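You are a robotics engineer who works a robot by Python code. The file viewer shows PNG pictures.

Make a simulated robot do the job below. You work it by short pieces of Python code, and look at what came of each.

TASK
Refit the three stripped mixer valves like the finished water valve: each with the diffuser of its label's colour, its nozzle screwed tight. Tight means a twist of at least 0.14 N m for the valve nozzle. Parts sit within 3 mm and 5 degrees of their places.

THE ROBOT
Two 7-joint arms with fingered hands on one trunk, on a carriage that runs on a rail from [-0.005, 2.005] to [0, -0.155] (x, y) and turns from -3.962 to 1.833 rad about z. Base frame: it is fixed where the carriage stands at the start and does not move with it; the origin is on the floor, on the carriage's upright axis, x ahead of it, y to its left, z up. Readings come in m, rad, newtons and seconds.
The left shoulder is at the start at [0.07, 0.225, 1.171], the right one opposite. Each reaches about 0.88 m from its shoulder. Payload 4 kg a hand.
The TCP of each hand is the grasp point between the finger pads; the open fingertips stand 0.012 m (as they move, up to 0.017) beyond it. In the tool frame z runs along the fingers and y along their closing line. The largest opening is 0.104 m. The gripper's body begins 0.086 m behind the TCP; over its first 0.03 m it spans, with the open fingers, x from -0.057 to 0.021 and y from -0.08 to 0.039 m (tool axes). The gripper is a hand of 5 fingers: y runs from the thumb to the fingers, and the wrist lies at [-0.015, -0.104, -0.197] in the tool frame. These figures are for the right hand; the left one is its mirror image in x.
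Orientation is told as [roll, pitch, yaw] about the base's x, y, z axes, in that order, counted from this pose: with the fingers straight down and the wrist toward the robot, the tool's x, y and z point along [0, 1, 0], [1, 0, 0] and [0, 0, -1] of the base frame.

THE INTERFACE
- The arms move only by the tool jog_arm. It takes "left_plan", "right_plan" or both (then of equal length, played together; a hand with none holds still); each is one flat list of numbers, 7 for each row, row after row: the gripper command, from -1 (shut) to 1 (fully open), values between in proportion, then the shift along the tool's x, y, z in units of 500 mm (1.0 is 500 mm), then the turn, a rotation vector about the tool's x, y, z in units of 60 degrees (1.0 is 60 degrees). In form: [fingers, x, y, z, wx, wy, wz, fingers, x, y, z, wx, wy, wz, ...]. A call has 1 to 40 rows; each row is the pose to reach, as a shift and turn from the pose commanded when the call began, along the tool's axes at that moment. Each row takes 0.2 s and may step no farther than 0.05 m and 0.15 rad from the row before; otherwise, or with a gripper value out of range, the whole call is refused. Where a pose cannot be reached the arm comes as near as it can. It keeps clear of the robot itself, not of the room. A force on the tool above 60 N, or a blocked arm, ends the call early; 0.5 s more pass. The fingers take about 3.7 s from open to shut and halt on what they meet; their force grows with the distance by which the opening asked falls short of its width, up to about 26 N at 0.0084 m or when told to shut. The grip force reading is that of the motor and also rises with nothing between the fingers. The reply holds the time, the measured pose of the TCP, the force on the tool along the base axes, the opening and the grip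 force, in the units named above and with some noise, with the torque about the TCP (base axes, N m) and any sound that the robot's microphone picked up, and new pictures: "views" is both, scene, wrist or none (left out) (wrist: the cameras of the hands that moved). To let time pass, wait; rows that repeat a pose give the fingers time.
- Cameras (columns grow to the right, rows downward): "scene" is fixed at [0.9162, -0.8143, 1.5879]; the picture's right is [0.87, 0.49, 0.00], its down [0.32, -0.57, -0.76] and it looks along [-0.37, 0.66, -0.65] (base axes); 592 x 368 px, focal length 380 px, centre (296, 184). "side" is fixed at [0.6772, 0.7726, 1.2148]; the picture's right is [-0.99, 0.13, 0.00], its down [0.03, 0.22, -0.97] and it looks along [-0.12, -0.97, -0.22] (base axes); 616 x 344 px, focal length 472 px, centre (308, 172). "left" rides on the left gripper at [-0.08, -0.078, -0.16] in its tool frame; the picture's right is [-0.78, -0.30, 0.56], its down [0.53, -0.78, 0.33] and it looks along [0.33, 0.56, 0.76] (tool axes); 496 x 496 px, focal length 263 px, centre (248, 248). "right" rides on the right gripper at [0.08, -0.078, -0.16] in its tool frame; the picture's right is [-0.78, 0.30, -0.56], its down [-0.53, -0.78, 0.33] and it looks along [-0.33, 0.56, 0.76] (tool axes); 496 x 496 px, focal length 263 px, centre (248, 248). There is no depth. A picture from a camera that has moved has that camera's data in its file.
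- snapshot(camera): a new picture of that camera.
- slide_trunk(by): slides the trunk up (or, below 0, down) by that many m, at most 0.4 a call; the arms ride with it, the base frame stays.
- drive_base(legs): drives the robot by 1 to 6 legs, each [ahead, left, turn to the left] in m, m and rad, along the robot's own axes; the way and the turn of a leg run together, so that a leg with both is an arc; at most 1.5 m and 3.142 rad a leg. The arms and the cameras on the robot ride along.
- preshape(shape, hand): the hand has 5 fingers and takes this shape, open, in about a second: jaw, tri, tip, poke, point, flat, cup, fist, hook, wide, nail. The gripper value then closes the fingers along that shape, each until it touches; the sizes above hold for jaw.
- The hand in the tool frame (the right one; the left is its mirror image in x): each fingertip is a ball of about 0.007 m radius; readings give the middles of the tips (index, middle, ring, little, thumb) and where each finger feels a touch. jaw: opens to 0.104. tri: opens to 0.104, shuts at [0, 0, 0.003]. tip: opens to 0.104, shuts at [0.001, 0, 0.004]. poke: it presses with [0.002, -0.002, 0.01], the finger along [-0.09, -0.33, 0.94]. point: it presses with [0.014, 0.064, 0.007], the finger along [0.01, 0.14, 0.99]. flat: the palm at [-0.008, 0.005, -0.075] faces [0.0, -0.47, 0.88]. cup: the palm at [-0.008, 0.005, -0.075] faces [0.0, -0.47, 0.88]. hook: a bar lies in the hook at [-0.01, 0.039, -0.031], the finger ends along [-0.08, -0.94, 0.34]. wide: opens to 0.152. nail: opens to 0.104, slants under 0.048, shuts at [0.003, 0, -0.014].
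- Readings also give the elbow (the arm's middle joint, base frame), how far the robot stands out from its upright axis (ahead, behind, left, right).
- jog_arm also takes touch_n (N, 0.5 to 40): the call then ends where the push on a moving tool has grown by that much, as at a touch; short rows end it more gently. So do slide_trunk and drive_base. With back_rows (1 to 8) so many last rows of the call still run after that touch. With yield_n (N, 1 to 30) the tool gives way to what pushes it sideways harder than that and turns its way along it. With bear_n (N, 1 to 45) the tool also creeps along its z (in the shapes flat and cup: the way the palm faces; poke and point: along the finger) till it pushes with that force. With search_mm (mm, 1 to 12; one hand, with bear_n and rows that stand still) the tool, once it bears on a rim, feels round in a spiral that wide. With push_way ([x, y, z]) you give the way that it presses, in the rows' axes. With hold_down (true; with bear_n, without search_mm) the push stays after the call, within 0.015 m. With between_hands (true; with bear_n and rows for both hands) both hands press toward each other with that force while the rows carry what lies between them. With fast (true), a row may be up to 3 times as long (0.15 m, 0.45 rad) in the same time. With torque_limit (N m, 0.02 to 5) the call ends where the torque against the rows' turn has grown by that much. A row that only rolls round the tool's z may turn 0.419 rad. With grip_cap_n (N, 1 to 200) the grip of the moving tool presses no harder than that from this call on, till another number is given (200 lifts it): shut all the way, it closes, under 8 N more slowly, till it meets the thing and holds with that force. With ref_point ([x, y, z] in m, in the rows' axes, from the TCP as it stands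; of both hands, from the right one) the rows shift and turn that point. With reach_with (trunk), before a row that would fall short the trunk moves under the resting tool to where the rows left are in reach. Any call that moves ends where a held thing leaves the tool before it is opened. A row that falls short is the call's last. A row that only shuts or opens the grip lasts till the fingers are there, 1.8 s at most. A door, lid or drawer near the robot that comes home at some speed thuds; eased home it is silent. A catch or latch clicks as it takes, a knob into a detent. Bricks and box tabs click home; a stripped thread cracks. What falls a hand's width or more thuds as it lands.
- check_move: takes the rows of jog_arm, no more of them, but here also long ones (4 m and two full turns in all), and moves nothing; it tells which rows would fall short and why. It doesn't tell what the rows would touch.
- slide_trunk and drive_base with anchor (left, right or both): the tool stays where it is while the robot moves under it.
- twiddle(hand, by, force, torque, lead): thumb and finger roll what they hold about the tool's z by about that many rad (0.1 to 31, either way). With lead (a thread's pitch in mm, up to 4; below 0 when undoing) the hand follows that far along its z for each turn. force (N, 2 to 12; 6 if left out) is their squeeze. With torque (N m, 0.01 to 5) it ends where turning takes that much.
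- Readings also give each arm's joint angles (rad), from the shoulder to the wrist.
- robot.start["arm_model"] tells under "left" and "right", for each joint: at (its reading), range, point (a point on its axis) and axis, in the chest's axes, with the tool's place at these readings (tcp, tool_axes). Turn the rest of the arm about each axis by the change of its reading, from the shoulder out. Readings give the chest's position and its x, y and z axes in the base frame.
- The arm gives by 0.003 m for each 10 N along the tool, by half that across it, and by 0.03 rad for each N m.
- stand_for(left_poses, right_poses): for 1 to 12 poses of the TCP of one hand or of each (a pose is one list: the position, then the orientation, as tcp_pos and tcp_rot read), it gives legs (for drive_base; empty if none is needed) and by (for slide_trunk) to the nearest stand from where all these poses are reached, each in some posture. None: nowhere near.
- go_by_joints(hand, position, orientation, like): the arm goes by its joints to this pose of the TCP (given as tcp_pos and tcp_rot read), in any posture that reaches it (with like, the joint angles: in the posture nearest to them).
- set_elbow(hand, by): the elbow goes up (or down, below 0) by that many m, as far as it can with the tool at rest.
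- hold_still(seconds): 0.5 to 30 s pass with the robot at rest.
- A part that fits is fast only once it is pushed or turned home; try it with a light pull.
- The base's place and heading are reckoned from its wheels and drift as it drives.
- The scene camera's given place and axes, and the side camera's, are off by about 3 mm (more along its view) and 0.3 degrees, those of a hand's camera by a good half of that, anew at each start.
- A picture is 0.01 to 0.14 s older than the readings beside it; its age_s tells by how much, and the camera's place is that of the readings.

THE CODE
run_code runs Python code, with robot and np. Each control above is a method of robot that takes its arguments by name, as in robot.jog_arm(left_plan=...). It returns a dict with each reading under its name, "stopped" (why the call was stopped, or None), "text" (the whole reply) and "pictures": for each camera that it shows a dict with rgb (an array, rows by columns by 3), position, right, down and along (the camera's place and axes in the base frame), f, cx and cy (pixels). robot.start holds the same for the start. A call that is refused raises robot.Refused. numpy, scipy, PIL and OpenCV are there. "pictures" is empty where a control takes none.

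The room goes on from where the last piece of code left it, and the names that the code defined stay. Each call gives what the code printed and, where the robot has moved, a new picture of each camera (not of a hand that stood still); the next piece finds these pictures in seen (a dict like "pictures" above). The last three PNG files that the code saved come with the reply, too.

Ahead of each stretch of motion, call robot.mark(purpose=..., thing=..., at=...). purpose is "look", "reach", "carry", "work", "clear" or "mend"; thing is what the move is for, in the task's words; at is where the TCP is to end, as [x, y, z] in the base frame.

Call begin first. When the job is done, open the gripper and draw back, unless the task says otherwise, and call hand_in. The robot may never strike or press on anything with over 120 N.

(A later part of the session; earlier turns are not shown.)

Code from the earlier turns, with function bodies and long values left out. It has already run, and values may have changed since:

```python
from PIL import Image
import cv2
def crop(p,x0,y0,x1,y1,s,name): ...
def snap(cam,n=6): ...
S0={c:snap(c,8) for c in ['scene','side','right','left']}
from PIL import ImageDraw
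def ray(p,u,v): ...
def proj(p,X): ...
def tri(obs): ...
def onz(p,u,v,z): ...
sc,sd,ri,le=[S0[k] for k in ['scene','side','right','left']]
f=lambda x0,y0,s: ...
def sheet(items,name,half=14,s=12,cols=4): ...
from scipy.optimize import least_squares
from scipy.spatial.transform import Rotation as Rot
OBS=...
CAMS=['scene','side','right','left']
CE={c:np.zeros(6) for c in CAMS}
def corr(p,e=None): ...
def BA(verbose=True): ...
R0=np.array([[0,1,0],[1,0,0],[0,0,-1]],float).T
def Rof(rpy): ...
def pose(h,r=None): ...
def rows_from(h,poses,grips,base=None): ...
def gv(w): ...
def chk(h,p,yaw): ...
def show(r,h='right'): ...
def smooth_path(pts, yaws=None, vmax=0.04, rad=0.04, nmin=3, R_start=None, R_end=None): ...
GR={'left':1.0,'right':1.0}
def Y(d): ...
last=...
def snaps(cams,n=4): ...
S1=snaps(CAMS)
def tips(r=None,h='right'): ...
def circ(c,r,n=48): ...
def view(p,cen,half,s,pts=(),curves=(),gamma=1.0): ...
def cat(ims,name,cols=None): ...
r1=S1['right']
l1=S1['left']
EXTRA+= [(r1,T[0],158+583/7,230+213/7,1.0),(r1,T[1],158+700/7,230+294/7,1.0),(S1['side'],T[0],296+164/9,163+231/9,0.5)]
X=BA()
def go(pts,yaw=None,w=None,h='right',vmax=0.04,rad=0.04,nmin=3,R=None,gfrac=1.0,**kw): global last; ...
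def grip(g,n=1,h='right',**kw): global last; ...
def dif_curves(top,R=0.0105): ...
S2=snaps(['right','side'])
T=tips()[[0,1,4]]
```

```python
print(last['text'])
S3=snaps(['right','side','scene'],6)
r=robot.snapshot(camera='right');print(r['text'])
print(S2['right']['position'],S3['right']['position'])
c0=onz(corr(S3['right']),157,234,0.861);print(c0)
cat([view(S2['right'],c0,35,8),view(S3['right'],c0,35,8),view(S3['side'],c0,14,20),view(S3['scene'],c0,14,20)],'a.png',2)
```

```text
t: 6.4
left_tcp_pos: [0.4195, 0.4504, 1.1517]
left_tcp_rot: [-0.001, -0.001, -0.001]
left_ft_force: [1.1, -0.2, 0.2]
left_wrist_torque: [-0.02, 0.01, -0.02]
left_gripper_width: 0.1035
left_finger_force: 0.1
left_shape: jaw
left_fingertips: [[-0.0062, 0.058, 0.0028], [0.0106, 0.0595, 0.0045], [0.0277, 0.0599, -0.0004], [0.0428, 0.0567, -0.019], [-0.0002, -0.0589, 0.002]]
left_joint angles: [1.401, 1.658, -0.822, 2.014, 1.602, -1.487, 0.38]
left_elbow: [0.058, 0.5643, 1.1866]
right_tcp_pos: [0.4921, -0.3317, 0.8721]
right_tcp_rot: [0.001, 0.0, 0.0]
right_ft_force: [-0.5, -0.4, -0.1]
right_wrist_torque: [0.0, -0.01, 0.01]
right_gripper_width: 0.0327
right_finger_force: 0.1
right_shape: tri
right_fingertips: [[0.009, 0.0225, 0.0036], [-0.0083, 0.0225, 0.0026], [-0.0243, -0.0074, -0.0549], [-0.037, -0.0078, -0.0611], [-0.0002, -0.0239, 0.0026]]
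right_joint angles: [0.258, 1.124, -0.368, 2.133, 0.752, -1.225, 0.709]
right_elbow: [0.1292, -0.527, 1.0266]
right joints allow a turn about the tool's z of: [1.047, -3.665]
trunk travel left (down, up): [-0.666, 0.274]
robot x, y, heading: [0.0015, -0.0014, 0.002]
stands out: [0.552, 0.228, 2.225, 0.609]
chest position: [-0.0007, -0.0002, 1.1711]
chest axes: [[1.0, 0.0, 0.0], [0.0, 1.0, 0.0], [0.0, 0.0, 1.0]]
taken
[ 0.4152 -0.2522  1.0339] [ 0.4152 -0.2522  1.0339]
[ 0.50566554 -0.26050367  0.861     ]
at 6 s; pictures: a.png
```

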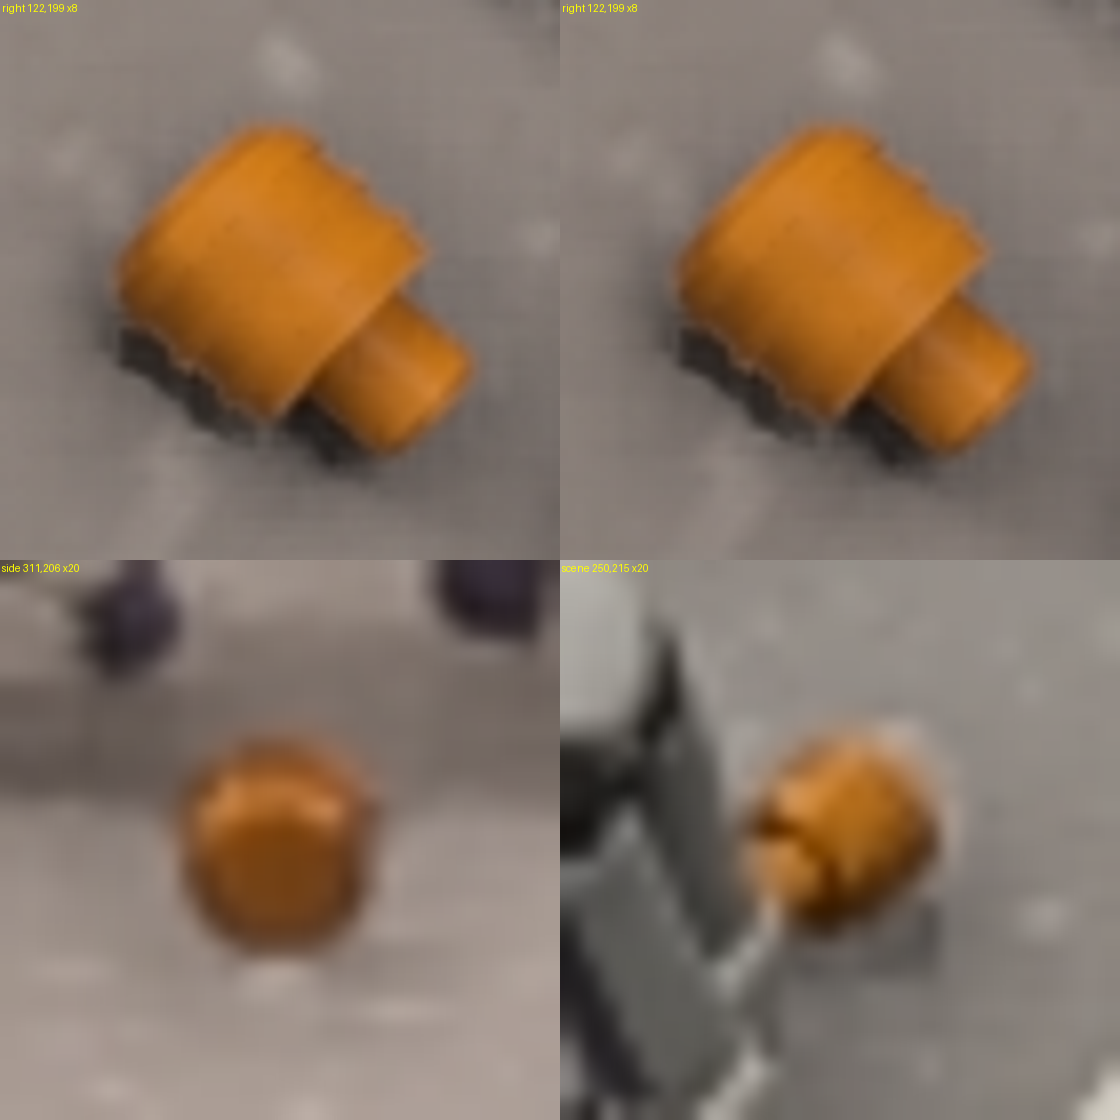

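```python
def circ3(c,ax,r,n=40):
    ax=np.array(ax,float);ax/=np.linalg.norm(ax)
    u=np.cross(ax,[1,0,0]) if abs(ax[0])<0.9 else np.cross(ax,[0,1,0]);u/=np.linalg.norm(u);v=np.cross(ax,u)
    t=np.linspace(0,2*np.pi,n)[:,None];return np.array(c)+r*(np.cos(t)*u+np.sin(t)*v)
def contour(p,cen,half,fn,thr,up=6):
    u,v=proj(corr(p),cen);x0=int(u)-half;y0=int(v)-half
    a=fn(p['rgb'][y0:y0+2*half,x0:x0+2*half].astype(np.float32))
    a=cv2.resize(a,None,fx=up,fy=up,interpolation=cv2.INTER_CUBIC)
    cs,_=cv2.findContours((a>thr).astype(np.uint8),cv2.RETR_EXTERNAL,cv2.CHAIN_APPROX_NONE)
    c_=max(cs,key=cv2.contourArea)[:,0,:]
    return ((c_+0.5)/up+[x0,y0])[::up]
def sdist(q,parts,pts):
    ds=[]
    for P_ in parts:
        h=cv2.convexHull(((proj(q,P_)-pts.mean(0))*50).astype(np.float32))
        ds.append([cv2.pointPolygonTest(h,tuple(map(float,(x-pts.mean(0))*50)),True)/50 for x in pts])
    return np.max(ds,0)
def dif_parts(c,ax,R,H,rs,Ls):  # c: middle of head, ax: stem->head
    c=np.array(c);ax=np.array(ax)
    return [np.vstack([circ3(c+ax*H/2,ax,R-0.0018),circ3(c+ax*(H/2-0.003),ax,R),circ3(c-ax*H/2,ax,R)]),
            np.vstack([circ3(c,ax,rs),circ3(c-ax*(H/2+Ls-0.001),ax,rs),circ3(c-ax*(H/2+Ls),ax,rs-0.001)])]
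org=lambda a:(a[...,0]-a[...,2])/(a.sum(-1)+1)
cons=[(corr(S3['right']),contour(S3['right'],c0,35,org,0.27),1),(corr(S3['side']),contour(S3['side'],c0,12,org,0.22),1)]
def res(x):
    ax=np.array([-np.sin(x[3]),np.cos(x[3]),0])
    pp=dif_parts(x[:3],ax,*x[4:8])
    return np.concatenate([sdist(q,pp,c_)*w for q,c_,w in cons]+[[(x[2]-x[4]-0.85)/0.001]])
s=least_squares(res,[*c0,0,.011,.018,.0055,.009],diff_step=None,x_scale=[.001]*3+[.05]+[.001]*4,jac=lambda x:np.stack([(res(x+d)-res(x-d))/(2*d.sum()) for d in np.diag([5e-5]*3+[3e-3]+[5e-5]*4)],1),loss='soft_l1')
print(np.round(s.x,4),np.degrees(s.x[3]),np.std(s.fun))
DIM=s.x[4:8].copy();OC=s.x[:3].copy();OY=s.x[3]
ax=np.array([-np.sin(OY),np.cos(OY),0])
cat([view(S3['right'],c0,35,8,curves=dif_parts(OC,ax,*DIM)),view(S3['side'],c0,14,20,curves=dif_parts(OC,ax,*DIM)),view(S3['scene'],c0,14,20,curves=dif_parts(OC,ax,*DIM))],'a.png')
def RT(yaw,tilt): return Rof([np.radians(tilt),0,np.radians(yaw)])
for t1 in(-35,-40,-45):
  for yw in(-45,-60,-75):
    ps=[(OC+[0,0,.07],RT(np.degrees(OY),t1)),(OC,RT(np.degrees(OY),t1)),(OC+[0,0,.14],RT(np.degrees(OY),t1)),(np.array([.639,.0376,1.0]),RT(yw,t1+90)),(np.array([.639,.0376,.93]),RT(yw,t1+90))]
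    print(t1,yw,robot.check_move(right_plan=rows_from('right',ps,[0]*5))['text'][:400])
```

```text
[ 0.5063 -0.2592  0.8606 -0.1933  0.0103  0.0176  0.0059  0.01  ] -11.076879612104506 0.3527172114024808
-35 -45 every row is in reach
right fingertips at the last pose, as now bent (base frame): [[0.66, 0.029, 0.935], [0.653, 0.021, 0.921], [0.592, 0.002, 0.941], [0.583, -0.006, 0.935], [0.624, 0.057, 0.928]]
-35 -60 every row is in reach
right fingertips at the last pose, as now bent (base frame): [[0.657, 0.024, 0.935], [0.648, 0.018, 0.921], [0.584, 0.015, 0.941], [0.573, 0.01, 0.934], [0.629, 0.061, 0.928]]
-35 -75 every row is in reach
right fingertips at the last pose, as now bent (base frame): [[0.653, 0.02, 0.935], [0.642, 0.017, 0.921], [0.58, 0.03, 0.941], [0.568, 0.028, 0.934], [0.635, 0.063, 0.928]]
-40 -45 every row is in reach
right fingertips at the last pose, as now bent (base frame): [[0.661, 0.029, 0.934], [0.652, 0.021, 0.921], [0.593, 0.003, 0.946], [0.583, -0.005, 0.941], [0.624, 0.057, 0.928]]
-40 -60 every row is in reach
right fingertips at the last pose, as now bent (base frame): [[0.658, 0.024, 0.934], [0.647, 0.018, 0.921], [0.585, 0.016, 0.946], [0.574, 0.01, 0.941], [0.629, 0.061, 0.928]]
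-40 -75 every row is in reach
right fingertips at the last pose, as now bent (base frame): [[0.653, 0.02, 0.934], [0.641, 0.017, 0.921], [0.581, 0.03, 0.946], [0.569, 0.028, 0.941], [0.635, 0.062, 0.928]]
-45 -45 every row is in reach
right fingertips at the last pose, as now bent (base frame): [[0.661, 0.03, 0.933], [0.651, 0.02, 0.921], [0.594, 0.004, 0.951], [0.584, -0.005, 0.947], [0.623, 0.057, 0.927]]
-45 -60 every row is in reach
right fingertips at the last pose, as now bent (base frame): [[0.658, 0.024, 0.933], [0.646, 0.017, 0.921], [0.586, 0.017, 0.951], [0.575, 0.011, 0.947], [0.629, 0.061, 0.927]]
-45 -75 every row is in reach
right fingertips at the last pose, as now bent (base frame): [[0.653, 0.02, 0.933], [0.641, 0.016, 0.921], [0.582, 0.031, 0.951], [0.57, 0.029, 0.947], [0.635, 0.062, 0.927]]
at 6 s; pictures: scene, side, a.png
```

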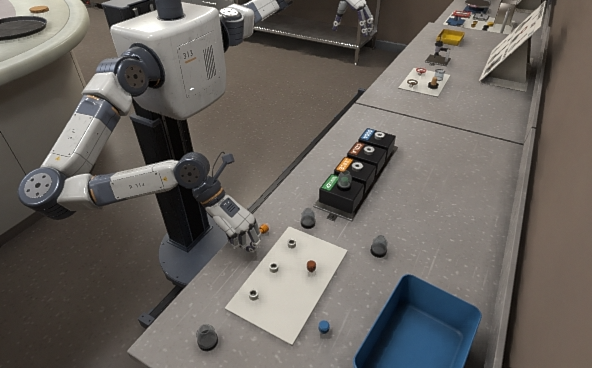

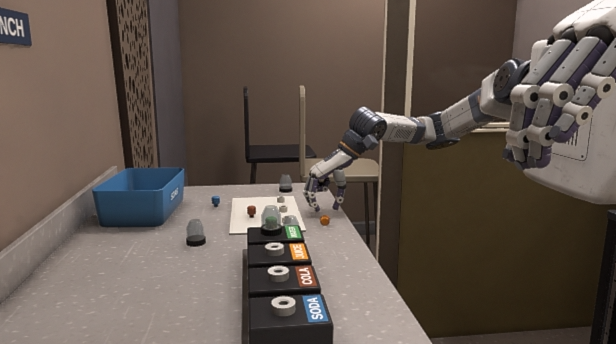

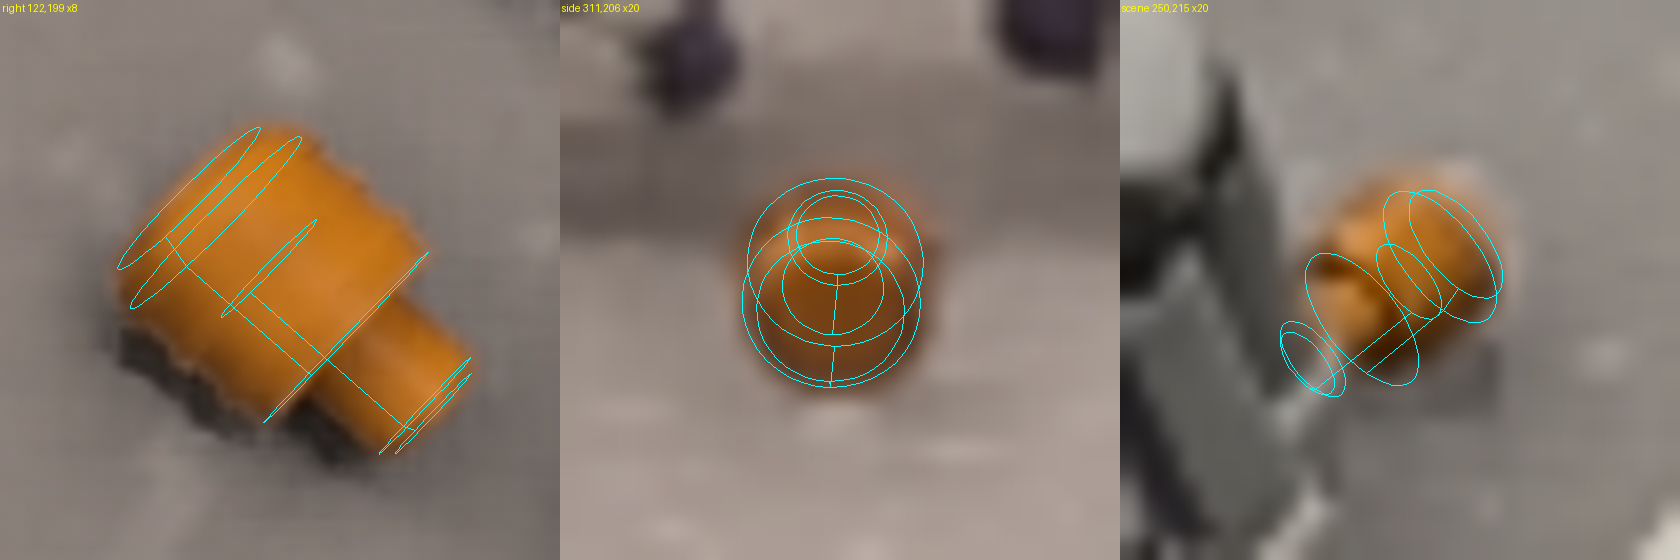

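```python
Rp=RT(np.degrees(OY),-45)
tg=OC-Rp@np.array([0.001,0,0.004])
robot.mark(purpose='mend',thing='orange diffuser',at=[float(x) for x in tg])
last=robot.preshape(shape='tip',hand='right');GR['right']=1.0;show(last)
p0,_=pose('right')
go([p0+[0,0.005,0.045],tg+[0,0,0.045]],R=Rp,w=0.05,nmin=10,gfrac=0.9)
def campose(p):
    # TCP pose at the moment of a hand picture
    M=np.stack([p['right'],p['down'],p['along']],1);R=M@MC.T;return np.array(p['position'])-R@TC,R
_p,_R=pose('right',robot.start)
MC=_R.T@np.stack([ri['right'],ri['down'],ri['along']],1);TC=_R.T@(ri['position']-_p)
S4=snaps(['right','side','scene'])
print(campose(S4['right'])[0],campose(S1['right'])[0],campose(S2['right'])[0])
def tipsC(p,idx=(0,1,4)):
    a,R=campose(p);return (a+np.array(last['right_fingertips'])@R.T)[list(idx)]
T=tipsC(S4['right'])
cat([view(S4['right'],OC+[0,0,.02],70,5,T,curves=dif_parts(OC,ax,*DIM)),view(S4['side'],OC+[0,0,.03],35,10,T)],'a.png')
```

```text
{'right_tcp_pos': [0.492, -0.3318, 0.8723], 'right_tcp_rot': [0.001, 0.0, 0.0], 'right_ft_force': [-0.5, 0.2, 0.5], 'right_wrist_torque': [0.01, 0.0, -0.01], 'right_gripper_width': 0.102, 'right_finger_force': 0.0, 'right_shape': 'tip', 'right_fingertips': [[0.0007, 0.0571, 0.003], [-0.0091, -0.0033, -0.043], [-0.0243, -0.0074, -0.0549], [-0.037, -0.0077, -0.0622], [-0.0001, -0.0597, 0.0023]], 'right_joint angles': [0.258, 1.124, -0.368, 2.135, 0.752, -1.225, 0.709]} t 7.3 stopped None
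{'robot x, y, heading': [0.0015, -0.0014, 0.002], 'chest position': [-0.0007, -0.0002, 1.171]}
{'right_tcp_pos': [0.5067, -0.2564, 0.9101], 'right_tcp_rot': [-0.79, -0.005, -0.193], 'right_ft_force': [0.6, -0.8, -0.8], 'right_wrist_torque': [0.03, 0.03, 0.0], 'right_gripper_width': 0.0503, 'right_finger_force': 0.1, 'right_shape': 'tip', 'right_fingertips': [[-0.0006, 0.0317, 0.0048], [-0.0086, -0.0037, -0.047], [-0.0243, -0.0074, -0.0549], [-0.037, -0.0077, -0.0622], [-0.0003, -0.0326, 0.0029]], 'right_joint angles': [1.473, 0.634, -1.812, 1.99, 0.651, -2.012, 1.225], "right joints allow a turn about the tool's z of": [1.222, -3.316]} t 9.9 stopped None
{'robot x, y, heading': [0.0015, -0.0014, 0.002], 'chest position': [-0.0006, -0.0003, 1.1711]}
[ 0.50827597 -0.25538281  0.91083978] [ 0.49315082 -0.3309379   0.92472002] [ 0.49163855 -0.33175752  0.87465335]
at 10 s; pictures: scene, right, side, a.png
```

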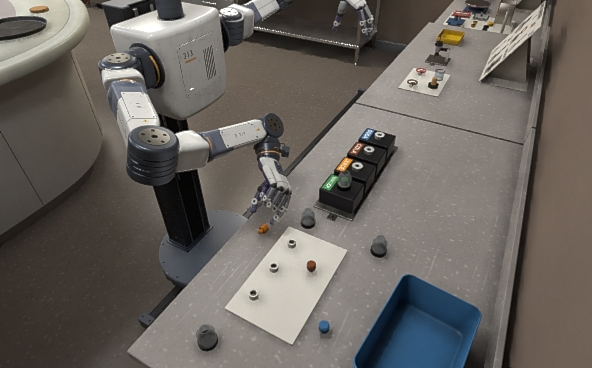

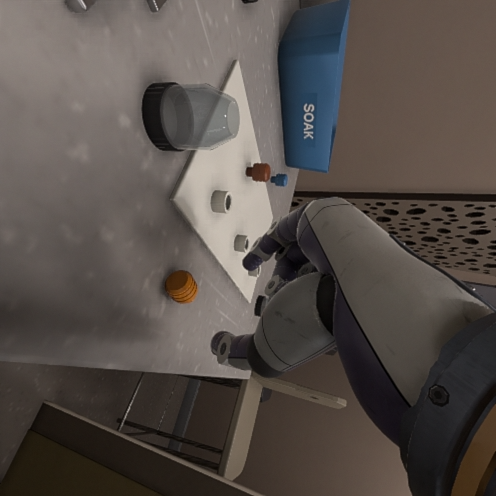

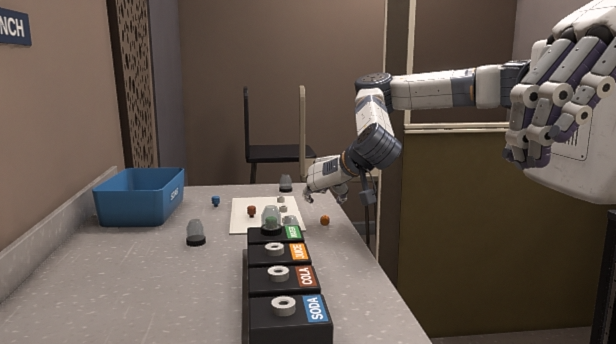

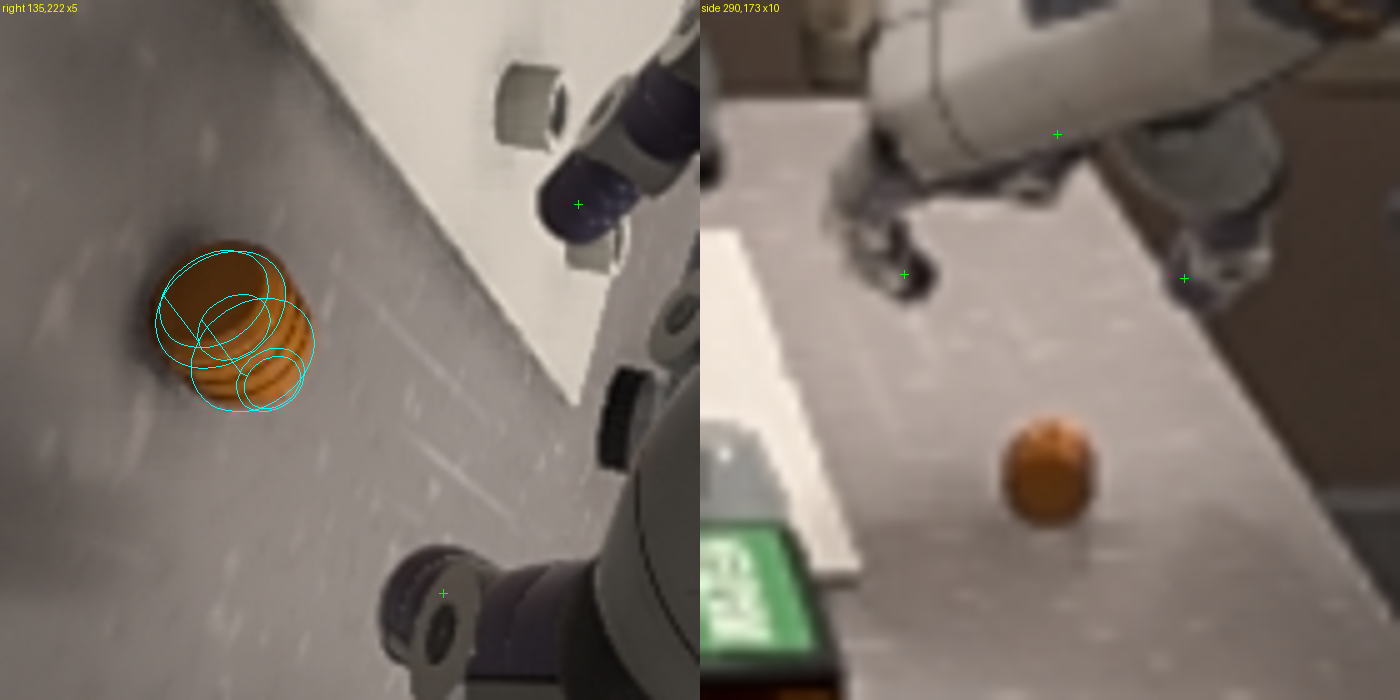

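```python
def from_tcp(p,pos,rpy):
    R=Rof(rpy);q=dict(p);q['position']=np.array(pos)+R@TC;q['right'],q['down'],q['along']=(R@MC).T;return q
r2=S3['right'];r2t=from_tcp(r2,[0.49205,-0.33175,0.8722],[0.001,0,0])
r4=S4['right'];r4t=from_tcp(r4,last['right_tcp_pos'],last['right_tcp_rot'])
ims=[]
for p in(r2,r2t,r4,r4t):
    ims+=[view(p,X[k],16,9,[X[k]],dif_curves(X[k])[:1] if k[0]=='b' else []) for k in('m1','m2','brown','blue')]
cat(ims,'a.png',4)
for p in (r1,r2,r4): print(np.round(Rot.from_matrix(campose(p)[1]@R0.T).as_euler('xyz'),4))
```

```text
[ 0.0022  0.0001 -0.0004]
[0.0011 0.0006 0.0005]
[-0.7896 -0.0042 -0.1924]
at 10 s; pictures: a.png
```

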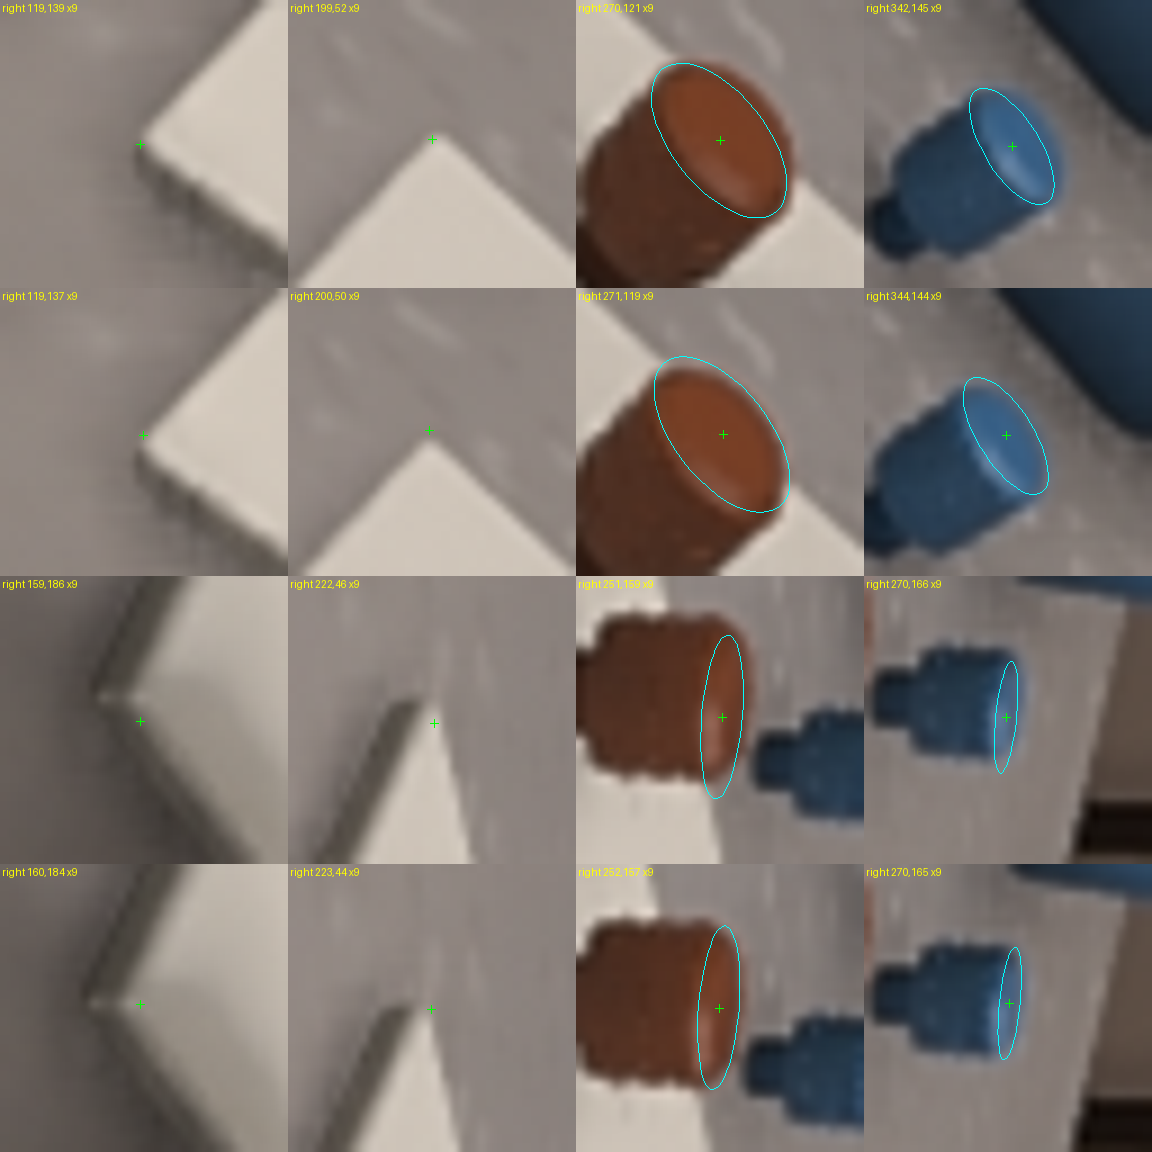

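```python
OBS['m1']+=[(r2,119+139/9,139+144/9),(r4,159+126/9,186+(697-576)/9)]
OBS['m2']+=[(r2,199+150/9,52+128/9),(r4,222+146/9,46+122/9)]
OBS['brown']+=[(r2,270+150/9,121+134/9),(r4,251+152/9,159+124/9)]
OBS['blue']+=[(r2,342+158/9,145+141/9),(r4,270+147/9,166+130/9)]
def cost(X):
    return np.sqrt(np.mean([np.sum((proj(corr(p),X[k])-[u,v])**2) for k in('m1','m2','brown','blue','orange') for p,u,v in OBS[k] if p['cam']=='right']))
OBS_cam={k:list(v) for k,v in OBS.items()};EX_old=list(EXTRA)
mp={id(ri):ri,id(r1):from_tcp(r1,[0.4922,-0.3315,0.9251],[0.0026,0,-0.0002]),id(r2):r2t,id(r4):r4t}
OBS_tcp={k:[(mp.get(id(p),p),u,v) for p,u,v in o] for k,o in OBS.items()}
EXTRA[:]=[]
for nm,O in(('cam',OBS_cam),('tcp',OBS_tcp)):
    OBS=O;Xh=BA(False);print(nm,cost(Xh),np.round(np.degrees(CE['right'][:3]),2),np.round(CE['right'][3:]*1e3,1))
    for k in('m1','m2','brown','blue','orange','juice'):print('  ',k,np.round(Xh[k],4),[tuple(np.round(proj(corr(p),Xh[k])-[u,v],1).tolist()) for p,u,v in OBS[k]])
```

```text
cam 0.40894725801295917 [-0.11 -0.07 -0.09] [-1.1  0.   4.6]
   m1 [ 0.5575 -0.2144  0.8527] [(-0.5, 0.2), (-0.1, -0.3), (-0.1, 0.5), (-0.1, -0.4), (0.0, -0.2), (0.1, 0.2)]
   m2 [ 0.7249 -0.2142  0.853 ] [(0.3, 0.2), (0.1, -0.2), (0.2, 0.0), (0.1, 0.0), (-0.3, 1.0), (-0.1, -0.3)]
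   brown [ 0.6746 -0.3132  0.8802] [(-0.1, -0.0), (0.1, 0.1), (0.3, -0.2), (0.2, -0.5), (-0.2, 0.0), (-0.2, 0.2)]
   blue [ 0.7658 -0.4323  0.8744] [(-0.0, -0.0), (0.0, -0.1), (0.3, -0.2), (0.2, -0.2), (-0.5, 0.2), (-0.1, 0.1)]
   orange [ 0.494  -0.3298  0.8744] [(0.2, -0.2), (-0.1, 0.2), (-0.3, -0.2), (0.2, 0.2)]
   juice [0.6402 0.0383 0.9185] [(-0.1, 0.1), (0.1, -0.0), (-0.1, -0.1)]
tcp 0.3886690859122785 [-0.26 -0.06 -0.16] [ 0.5 -0.1  1.8]
   m1 [ 0.5561 -0.2152  0.8534] [(-0.5, 0.2), (-0.0, -0.2), (-0.1, 0.6), (-0.3, -0.2), (0.1, -0.1), (0.7, 0.1)]
   m2 [ 0.7241 -0.215   0.8538] [(0.4, 0.1), (0.0, -0.2), (0.1, -0.1), (-0.3, 0.3), (0.0, 0.2), (-0.0, -0.1)]
   brown [ 0.6735 -0.3145  0.8811] [(-0.1, -0.1), (0.1, 0.1), (0.4, -0.1), (-0.4, -0.2), (0.6, -0.0), (-0.3, 0.0)]
   blue [ 0.7648 -0.4339  0.8754] [(-0.1, -0.1), (0.0, -0.2), (0.3, -0.1), (-0.5, -0.1), (0.3, 0.2), (-0.3, -0.2)]
   orange [ 0.4924 -0.3316  0.8754] [(0.1, -0.1), (-0.1, 0.0), (0.0, 0.1), (-0.0, 0.0)]
   juice [0.6391 0.0378 0.9195] [(-0.1, 0.1), (0.1, 0.0), (-0.1, -0.1)]
at 10 s; pictures: none, as the robot has not moved
```

```python
def toolpt(p,v):
    a,R=campose(p);return a+R@np.array(v)
r1t=mp[id(r1)]
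EXTRA[:]=[(r1t,toolpt(r1t,[.0087,.0292,.0046]),158+583/7,230+213/7,.7),(r1t,toolpt(r1t,[-.0086,.0289,.0041]),158+700/7,230+294/7,.7),
(r2t,toolpt(r2t,[.009,.0225,.0036]),192+325/7,245+157/7,.7),(r2t,toolpt(r2t,[-.0083,.0225,.0026]),192+449/7,245+238/7,.7),
(r4t,toolpt(r4t,[-.0006,.0317,.0048]),135+578/5,222+204/5,.7),
(sd,toolpt(r1t,[.0087,.0292,.0046]),296+164/9,163+231/9,.5),(sd,toolpt(r2t,[.009,.0225,.0036]),301+231/14,180+410/14,.5),(sd,toolpt(r4t,[-.0006,.0317,.0048]),290+21.3,173+27.5,.5)]
OBS=OBS_tcp;X=BA(False)
print({c:(np.round(np.degrees(CE[c][:3]),2),np.round(CE[c][3:]*1e3,1)) for c in CE})
for k in('m1','brown','blue','juice','cola','soda','Wa','ntop1','ntop2','ntop3'):print(k,np.round(X[k],4))
print([np.round(proj(corr(p),P_)-[u,v],1) for p,P_,u,v,_ in EXTRA])
def fit(res,x0,steps):
    steps=np.array(steps)
    return least_squares(res,x0,x_scale=steps*20,jac=lambda x:np.stack([(res(x+d)-res(x-d))/(2*d.sum()) for d in np.diag(steps)],1),loss='soft_l1',max_nfev=40)
cons=[(corr(r2t),contour(r2t,c0,35,org,0.22),1),(corr(r4t),contour(r4t,c0,30,org,0.27),1),(corr(S4['side']),contour(S4['side'],c0,12,org,0.25),1)]
def res(x):
    ax=np.array([-np.sin(x[3]),np.cos(x[3]),x[8]])
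    pp=dif_parts(x[:3],ax,*x[4:8])
    return np.concatenate([sdist(q,pp,c_)*w for q,c_,w in cons])
s=fit(res,[*OC,OY,*DIM,0],[5e-5]*3+[3e-3]+[5e-5]*4+[3e-3]);print(np.round(s.x,4),np.std(s.fun))
OC=s.x[:3].copy();OY=s.x[3];DIM=s.x[4:8].copy()
def snaps(cams,n=4):
    o={}
    for c in cams:
        o[c]=snap(c,n);o[c]['cam']=c
        if c=='right':
            o['right_raw']=o[c];a,R=campose(o[c]);o[c]=dict(o[c]);o[c]['position']=np.array(last['right_tcp_pos'])+R@TC
            print('cam-tcp',np.round((a-last['right_tcp_pos'])*1e3,1))
    return o
```

```text
{'scene': (array([ 0.19, -0.19, -0.06]), array([-0.5, -3.1, -2.5])), 'side': (array([-0.01, -0.05, -0.07]), array([-0.8,  0.5,  1. ])), 'right': (array([-0.24, -0.06, -0.18]), array([ 1. , -0.3,  1.9])), 'left': (array([-0.04, -0.01, -0.07]), array([-0.1,  0.1,  0.2]))}
m1 [ 0.5566 -0.2155  0.8537]
brown [ 0.6741 -0.3147  0.8814]
blue [ 0.7654 -0.4341  0.8758]
juice [0.6395 0.0376 0.9199]
cola [0.6394 0.1322 0.9199]
soda [0.6392 0.2269 0.9198]
Wa [ 0.5871 -0.0911  0.9096]
ntop1 [ 0.5931 -0.1775  0.899 ]
ntop2 [ 0.7902 -0.1774  0.899 ]
ntop3 [ 0.5725 -0.568   0.899 ]
[array([-0.5,  0.2]), array([-0., -0.]), array([ 0. , -0.4]), array([ 0.4, -1. ]), array([0.2, 1.4]), array([ 0.5, -0.4]), array([-0.1, -0.6]), array([ 0.1, -0.2])]
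[ 0.5065 -0.2587  0.8598 -0.1528  0.0104  0.0177  0.0061  0.01    0.0472] 0.5008722111943654
at 10 s; pictures: none, as the robot has not moved
```

```python
Rp=RT(-10,-45)
tg=np.array([0.5065,-0.2583,0.8608])-Rp@np.array([0,0,0.0035])
go([tg],R=Rp,vmax=0.012,touch_n=4)
S5=snaps(['right','side'])
T=tips()[[0,4]];ax=np.array([-np.sin(OY),np.cos(OY),0])
print(T)
cat([view(S5['right'],OC,60,6,T,curves=dif_parts(OC,ax,*DIM)),view(S5['side'],OC+[0,0,.03],36,10,T)],'a.png')
```

```text
{'right_tcp_pos': [0.5071, -0.2556, 0.8627], 'right_tcp_rot': [-0.782, 0.003, -0.172], 'right_ft_force': [0.3, 0.7, -0.2], 'right_wrist_torque': [0.03, 0.01, 0.02], 'right_gripper_width': 0.0506, 'right_finger_force': 0.0, 'right_shape': 'tip', 'right_fingertips': [[-0.0006, 0.0317, 0.0048], [-0.0086, -0.0037, -0.047], [-0.0243, -0.0074, -0.0549], [-0.037, -0.0077, -0.0622], [-0.0003, -0.0326, 0.0029]], 'right_joint angles': [1.496, 0.588, -1.977, 1.941, 0.663, -1.888, 1.339], "right joints allow a turn about the tool's z of": [1.396, -3.491]} t 12.4 stopped None
{'robot x, y, heading': [0.0015, -0.0014, 0.002], 'chest position': [-0.0006, -0.0001, 1.1708]}
cam-tcp [0.3 0.6 1.4]
[[ 0.5376715  -0.26477607  0.85962211]
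 [ 0.47458952 -0.25224267  0.86095165]]
at 12 s; pictures: scene, right, side, a.png
```

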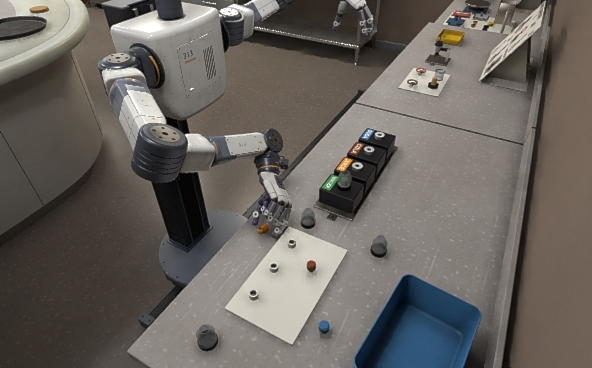

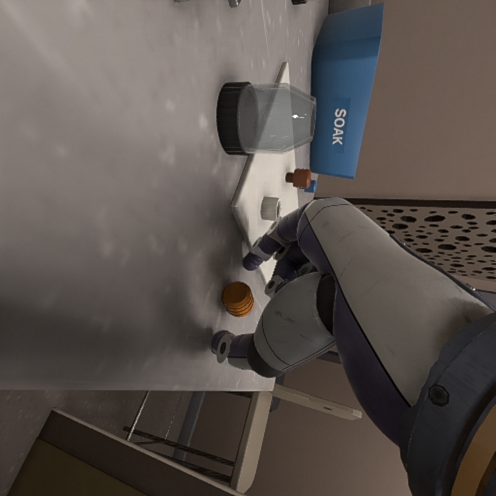

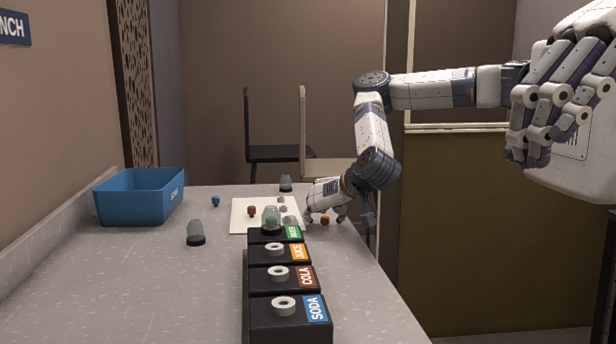

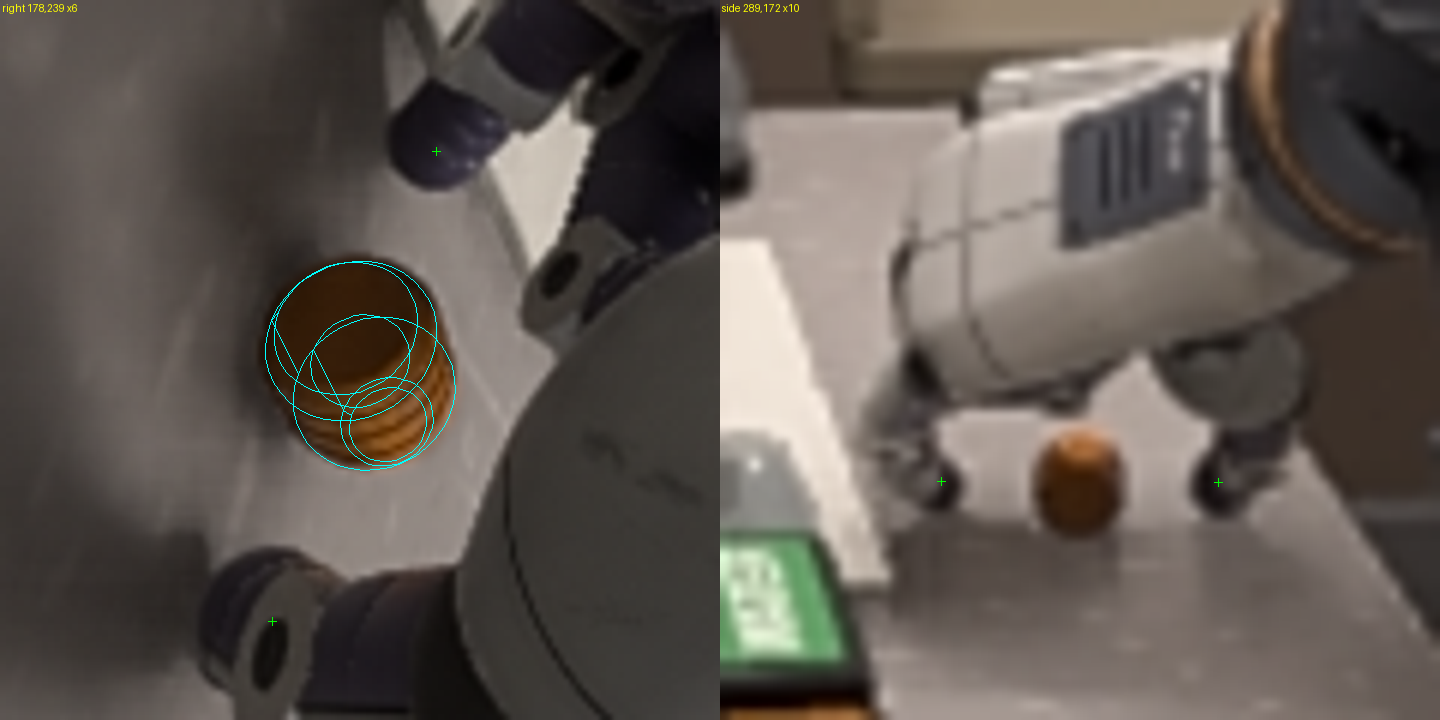

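```python
grip(-1,2,grip_cap_n=7)
S6=snaps(['right','side'])
T=tips()[[0,4]];print(T)
cat([view(S6['right'],OC,60,6,T),view(S6['side'],OC+[0,0,.03],36,10,T)],'a.png')
```

```text
{'right_tcp_pos': [0.5071, -0.2557, 0.8628], 'right_tcp_rot': [-0.782, 0.003, -0.172], 'right_ft_force': [-0.1, 0.0, -0.6], 'right_mean force': [-0.04, 0.13, -0.05], 'right_wrist_torque': [-0.01, 0.0, -0.01], 'right_gripper_width': 0.0159, 'right_finger_force': 6.8, 'right_shape': 'tip', 'right_fingertips': [[0.0003, 0.0136, 0.0039], [-0.009, -0.0037, -0.0534], [-0.0255, -0.0084, -0.0635], [-0.0364, -0.0077, -0.068], [0.0002, -0.0179, 0.0033]], 'right_touch': [[0.0003, 0.0088, 0.004], None, None, None, [0.0004, -0.012, 0.0031]], 'right_joint angles': [1.496, 0.588, -1.977, 1.941, 0.663, -1.888, 1.339], "right joints allow a turn about the tool's z of": [1.396, -3.491]} t 14.8 stopped None
{'robot x, y, heading': [0.0015, -0.0014, 0.002], 'chest position': [-0.0007, -0.0002, 1.1708]}
cam-tcp [0.2 0.7 1.4]
[[ 0.52005651 -0.26052421  0.85978073]
 [ 0.48908314 -0.25478649  0.8603714 ]]
at 15 s; pictures: scene, right, side, a.png
```

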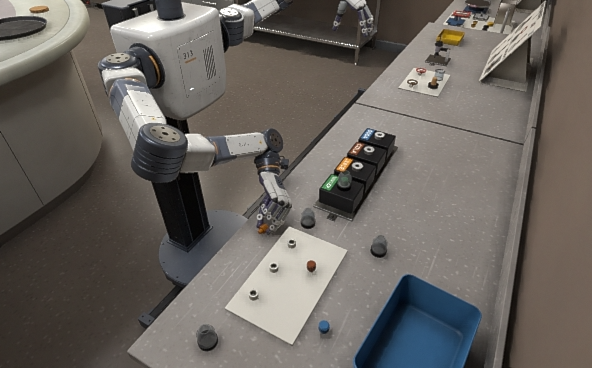

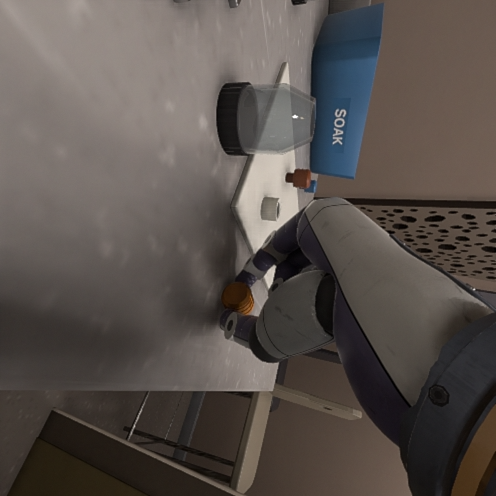

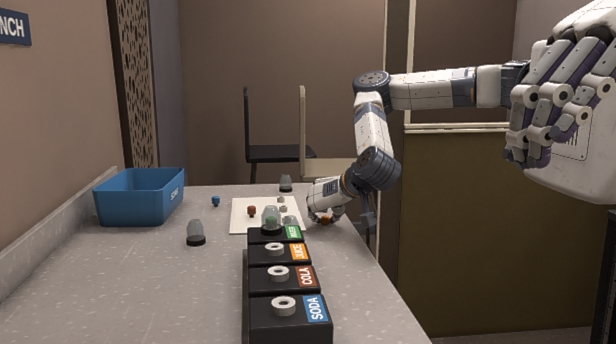

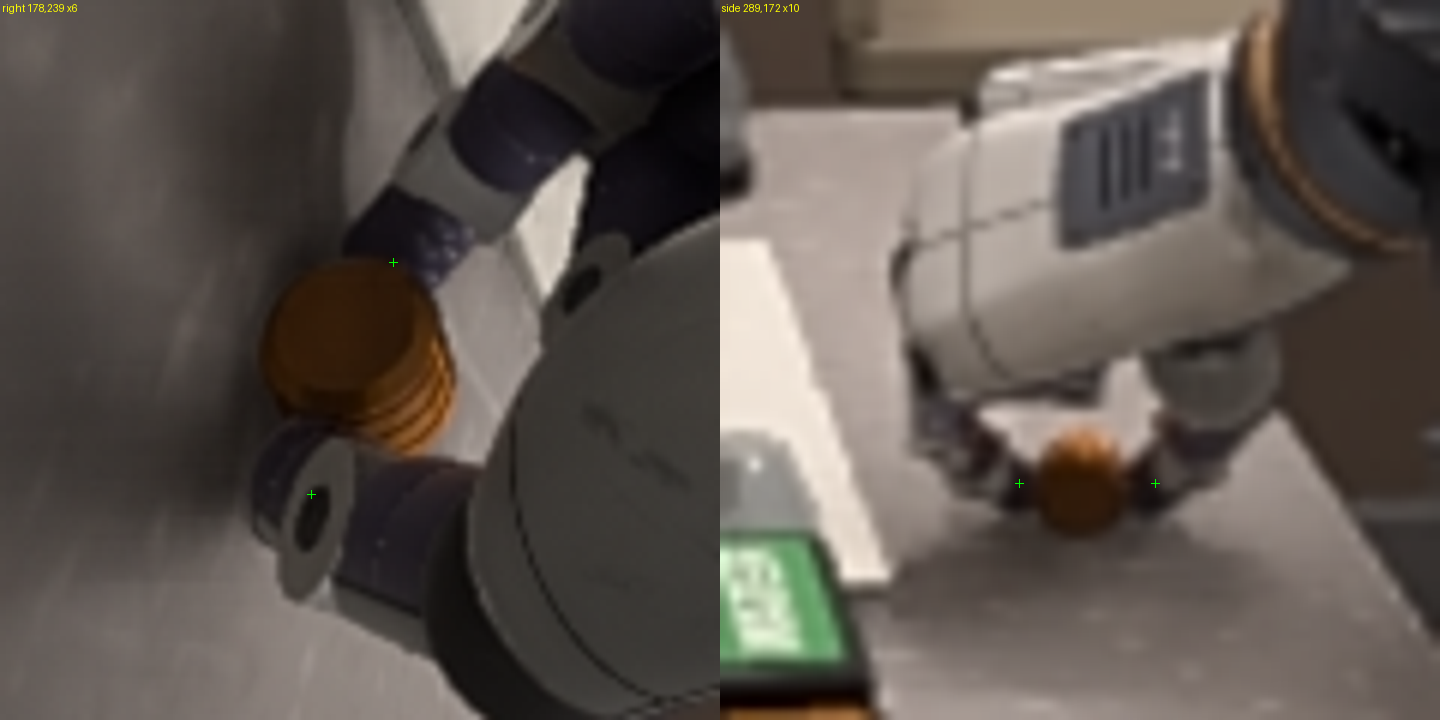

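```python
Rj=RT(-60,45);hc=np.array([0.0003,-0.0012,0.0036])
tg=X['juice']+[0,0,0.033]-Rj@hc
robot.mark(purpose='carry',thing='orange diffuser',at=[float(x) for x in tg-[0,0,0.024]])
p0,_=pose('right')
go([p0+[0,0,0.14],[tg[0]-0.01,tg[1],1.01],tg],R=Rj,rad=0.06)
S7=snaps(['right','side','scene','left'])
T=tips()[[0,4]];p,R=pose('right');c=p+R@hc
cv_=dif_parts(c,[0,0,1],*DIM)+[circ(X['juice'],.0155),circ(X['juice'],.0062)]
cat([view(S7['right'],c-[0,0,.015],50,7,T,cv_),view(S7['side'],c-[0,0,.015],25,14,T,cv_),view(S7['scene'],c-[0,0,.015],14,25,T,cv_)],'a.png')
```

```text
{'right_tcp_pos': [0.6382, 0.0343, 0.954], 'right_tcp_rot': [0.781, -0.003, -1.051], 'right_ft_force': [0.4, 0.6, 0.0], 'right_wrist_torque': [0.02, -0.01, 0.01], 'right_gripper_width': 0.0159, 'right_finger_force': 6.9, 'right_shape': 'tip', 'right_fingertips': [[0.0003, 0.0136, 0.0039], [-0.0096, -0.002, -0.0594], [-0.0244, -0.0039, -0.0662], [-0.0375, -0.0054, -0.0691], [0.0002, -0.0179, 0.0033]], 'right_touch': [[0.0002, 0.0093, 0.0036], None, None, None, [-0.0005, -0.012, 0.0032]], 'right_joint angles': [1.419, 0.171, -1.651, 1.625, 0.464, -1.676, 2.784], "right joints allow a turn about the tool's z of": [1.047, -2.443]} t 19.5 stopped None
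{'robot x, y, heading': [0.0015, -0.0014, 0.002], 'chest position': [-0.0002, -0.0008, 1.1695]}
cam-tcp [-0.5 -0.3  0.4]
at 20 s; pictures: scene, right, side
```

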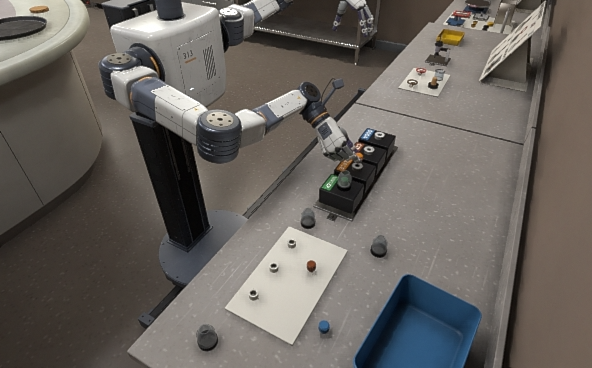

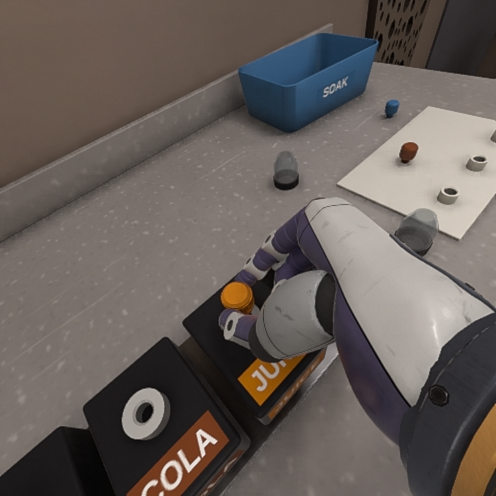

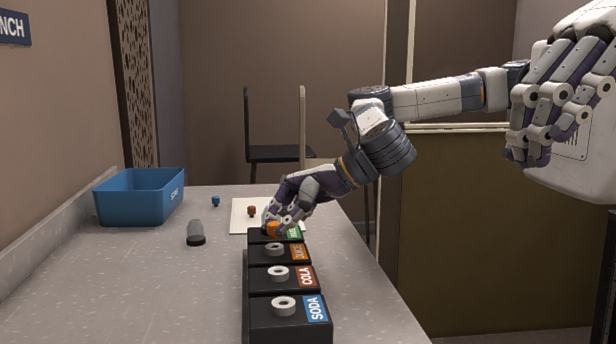

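```python
cat([view(S7['right'],c-[0,0,.015],40,7,T,cv_),view(S7['side'],c-[0,0,.015],20,14,T,cv_),view(S7['scene'],c-[0,0,.015],14,20,[c,c-[0,0,.019],X['juice']]),view(S7['right'],X['cola'],40,7,[],[circ(X['cola'],.0155),circ(X['cola'],.0062)])],'a.png',2)
cat([view(S7['side'],c-[0,0,.015],25,16)],'b.png')
print(c)
```

```text
[0.639992   0.03670005 0.95165085]
at 20 s; pictures: a.png, b.png
```

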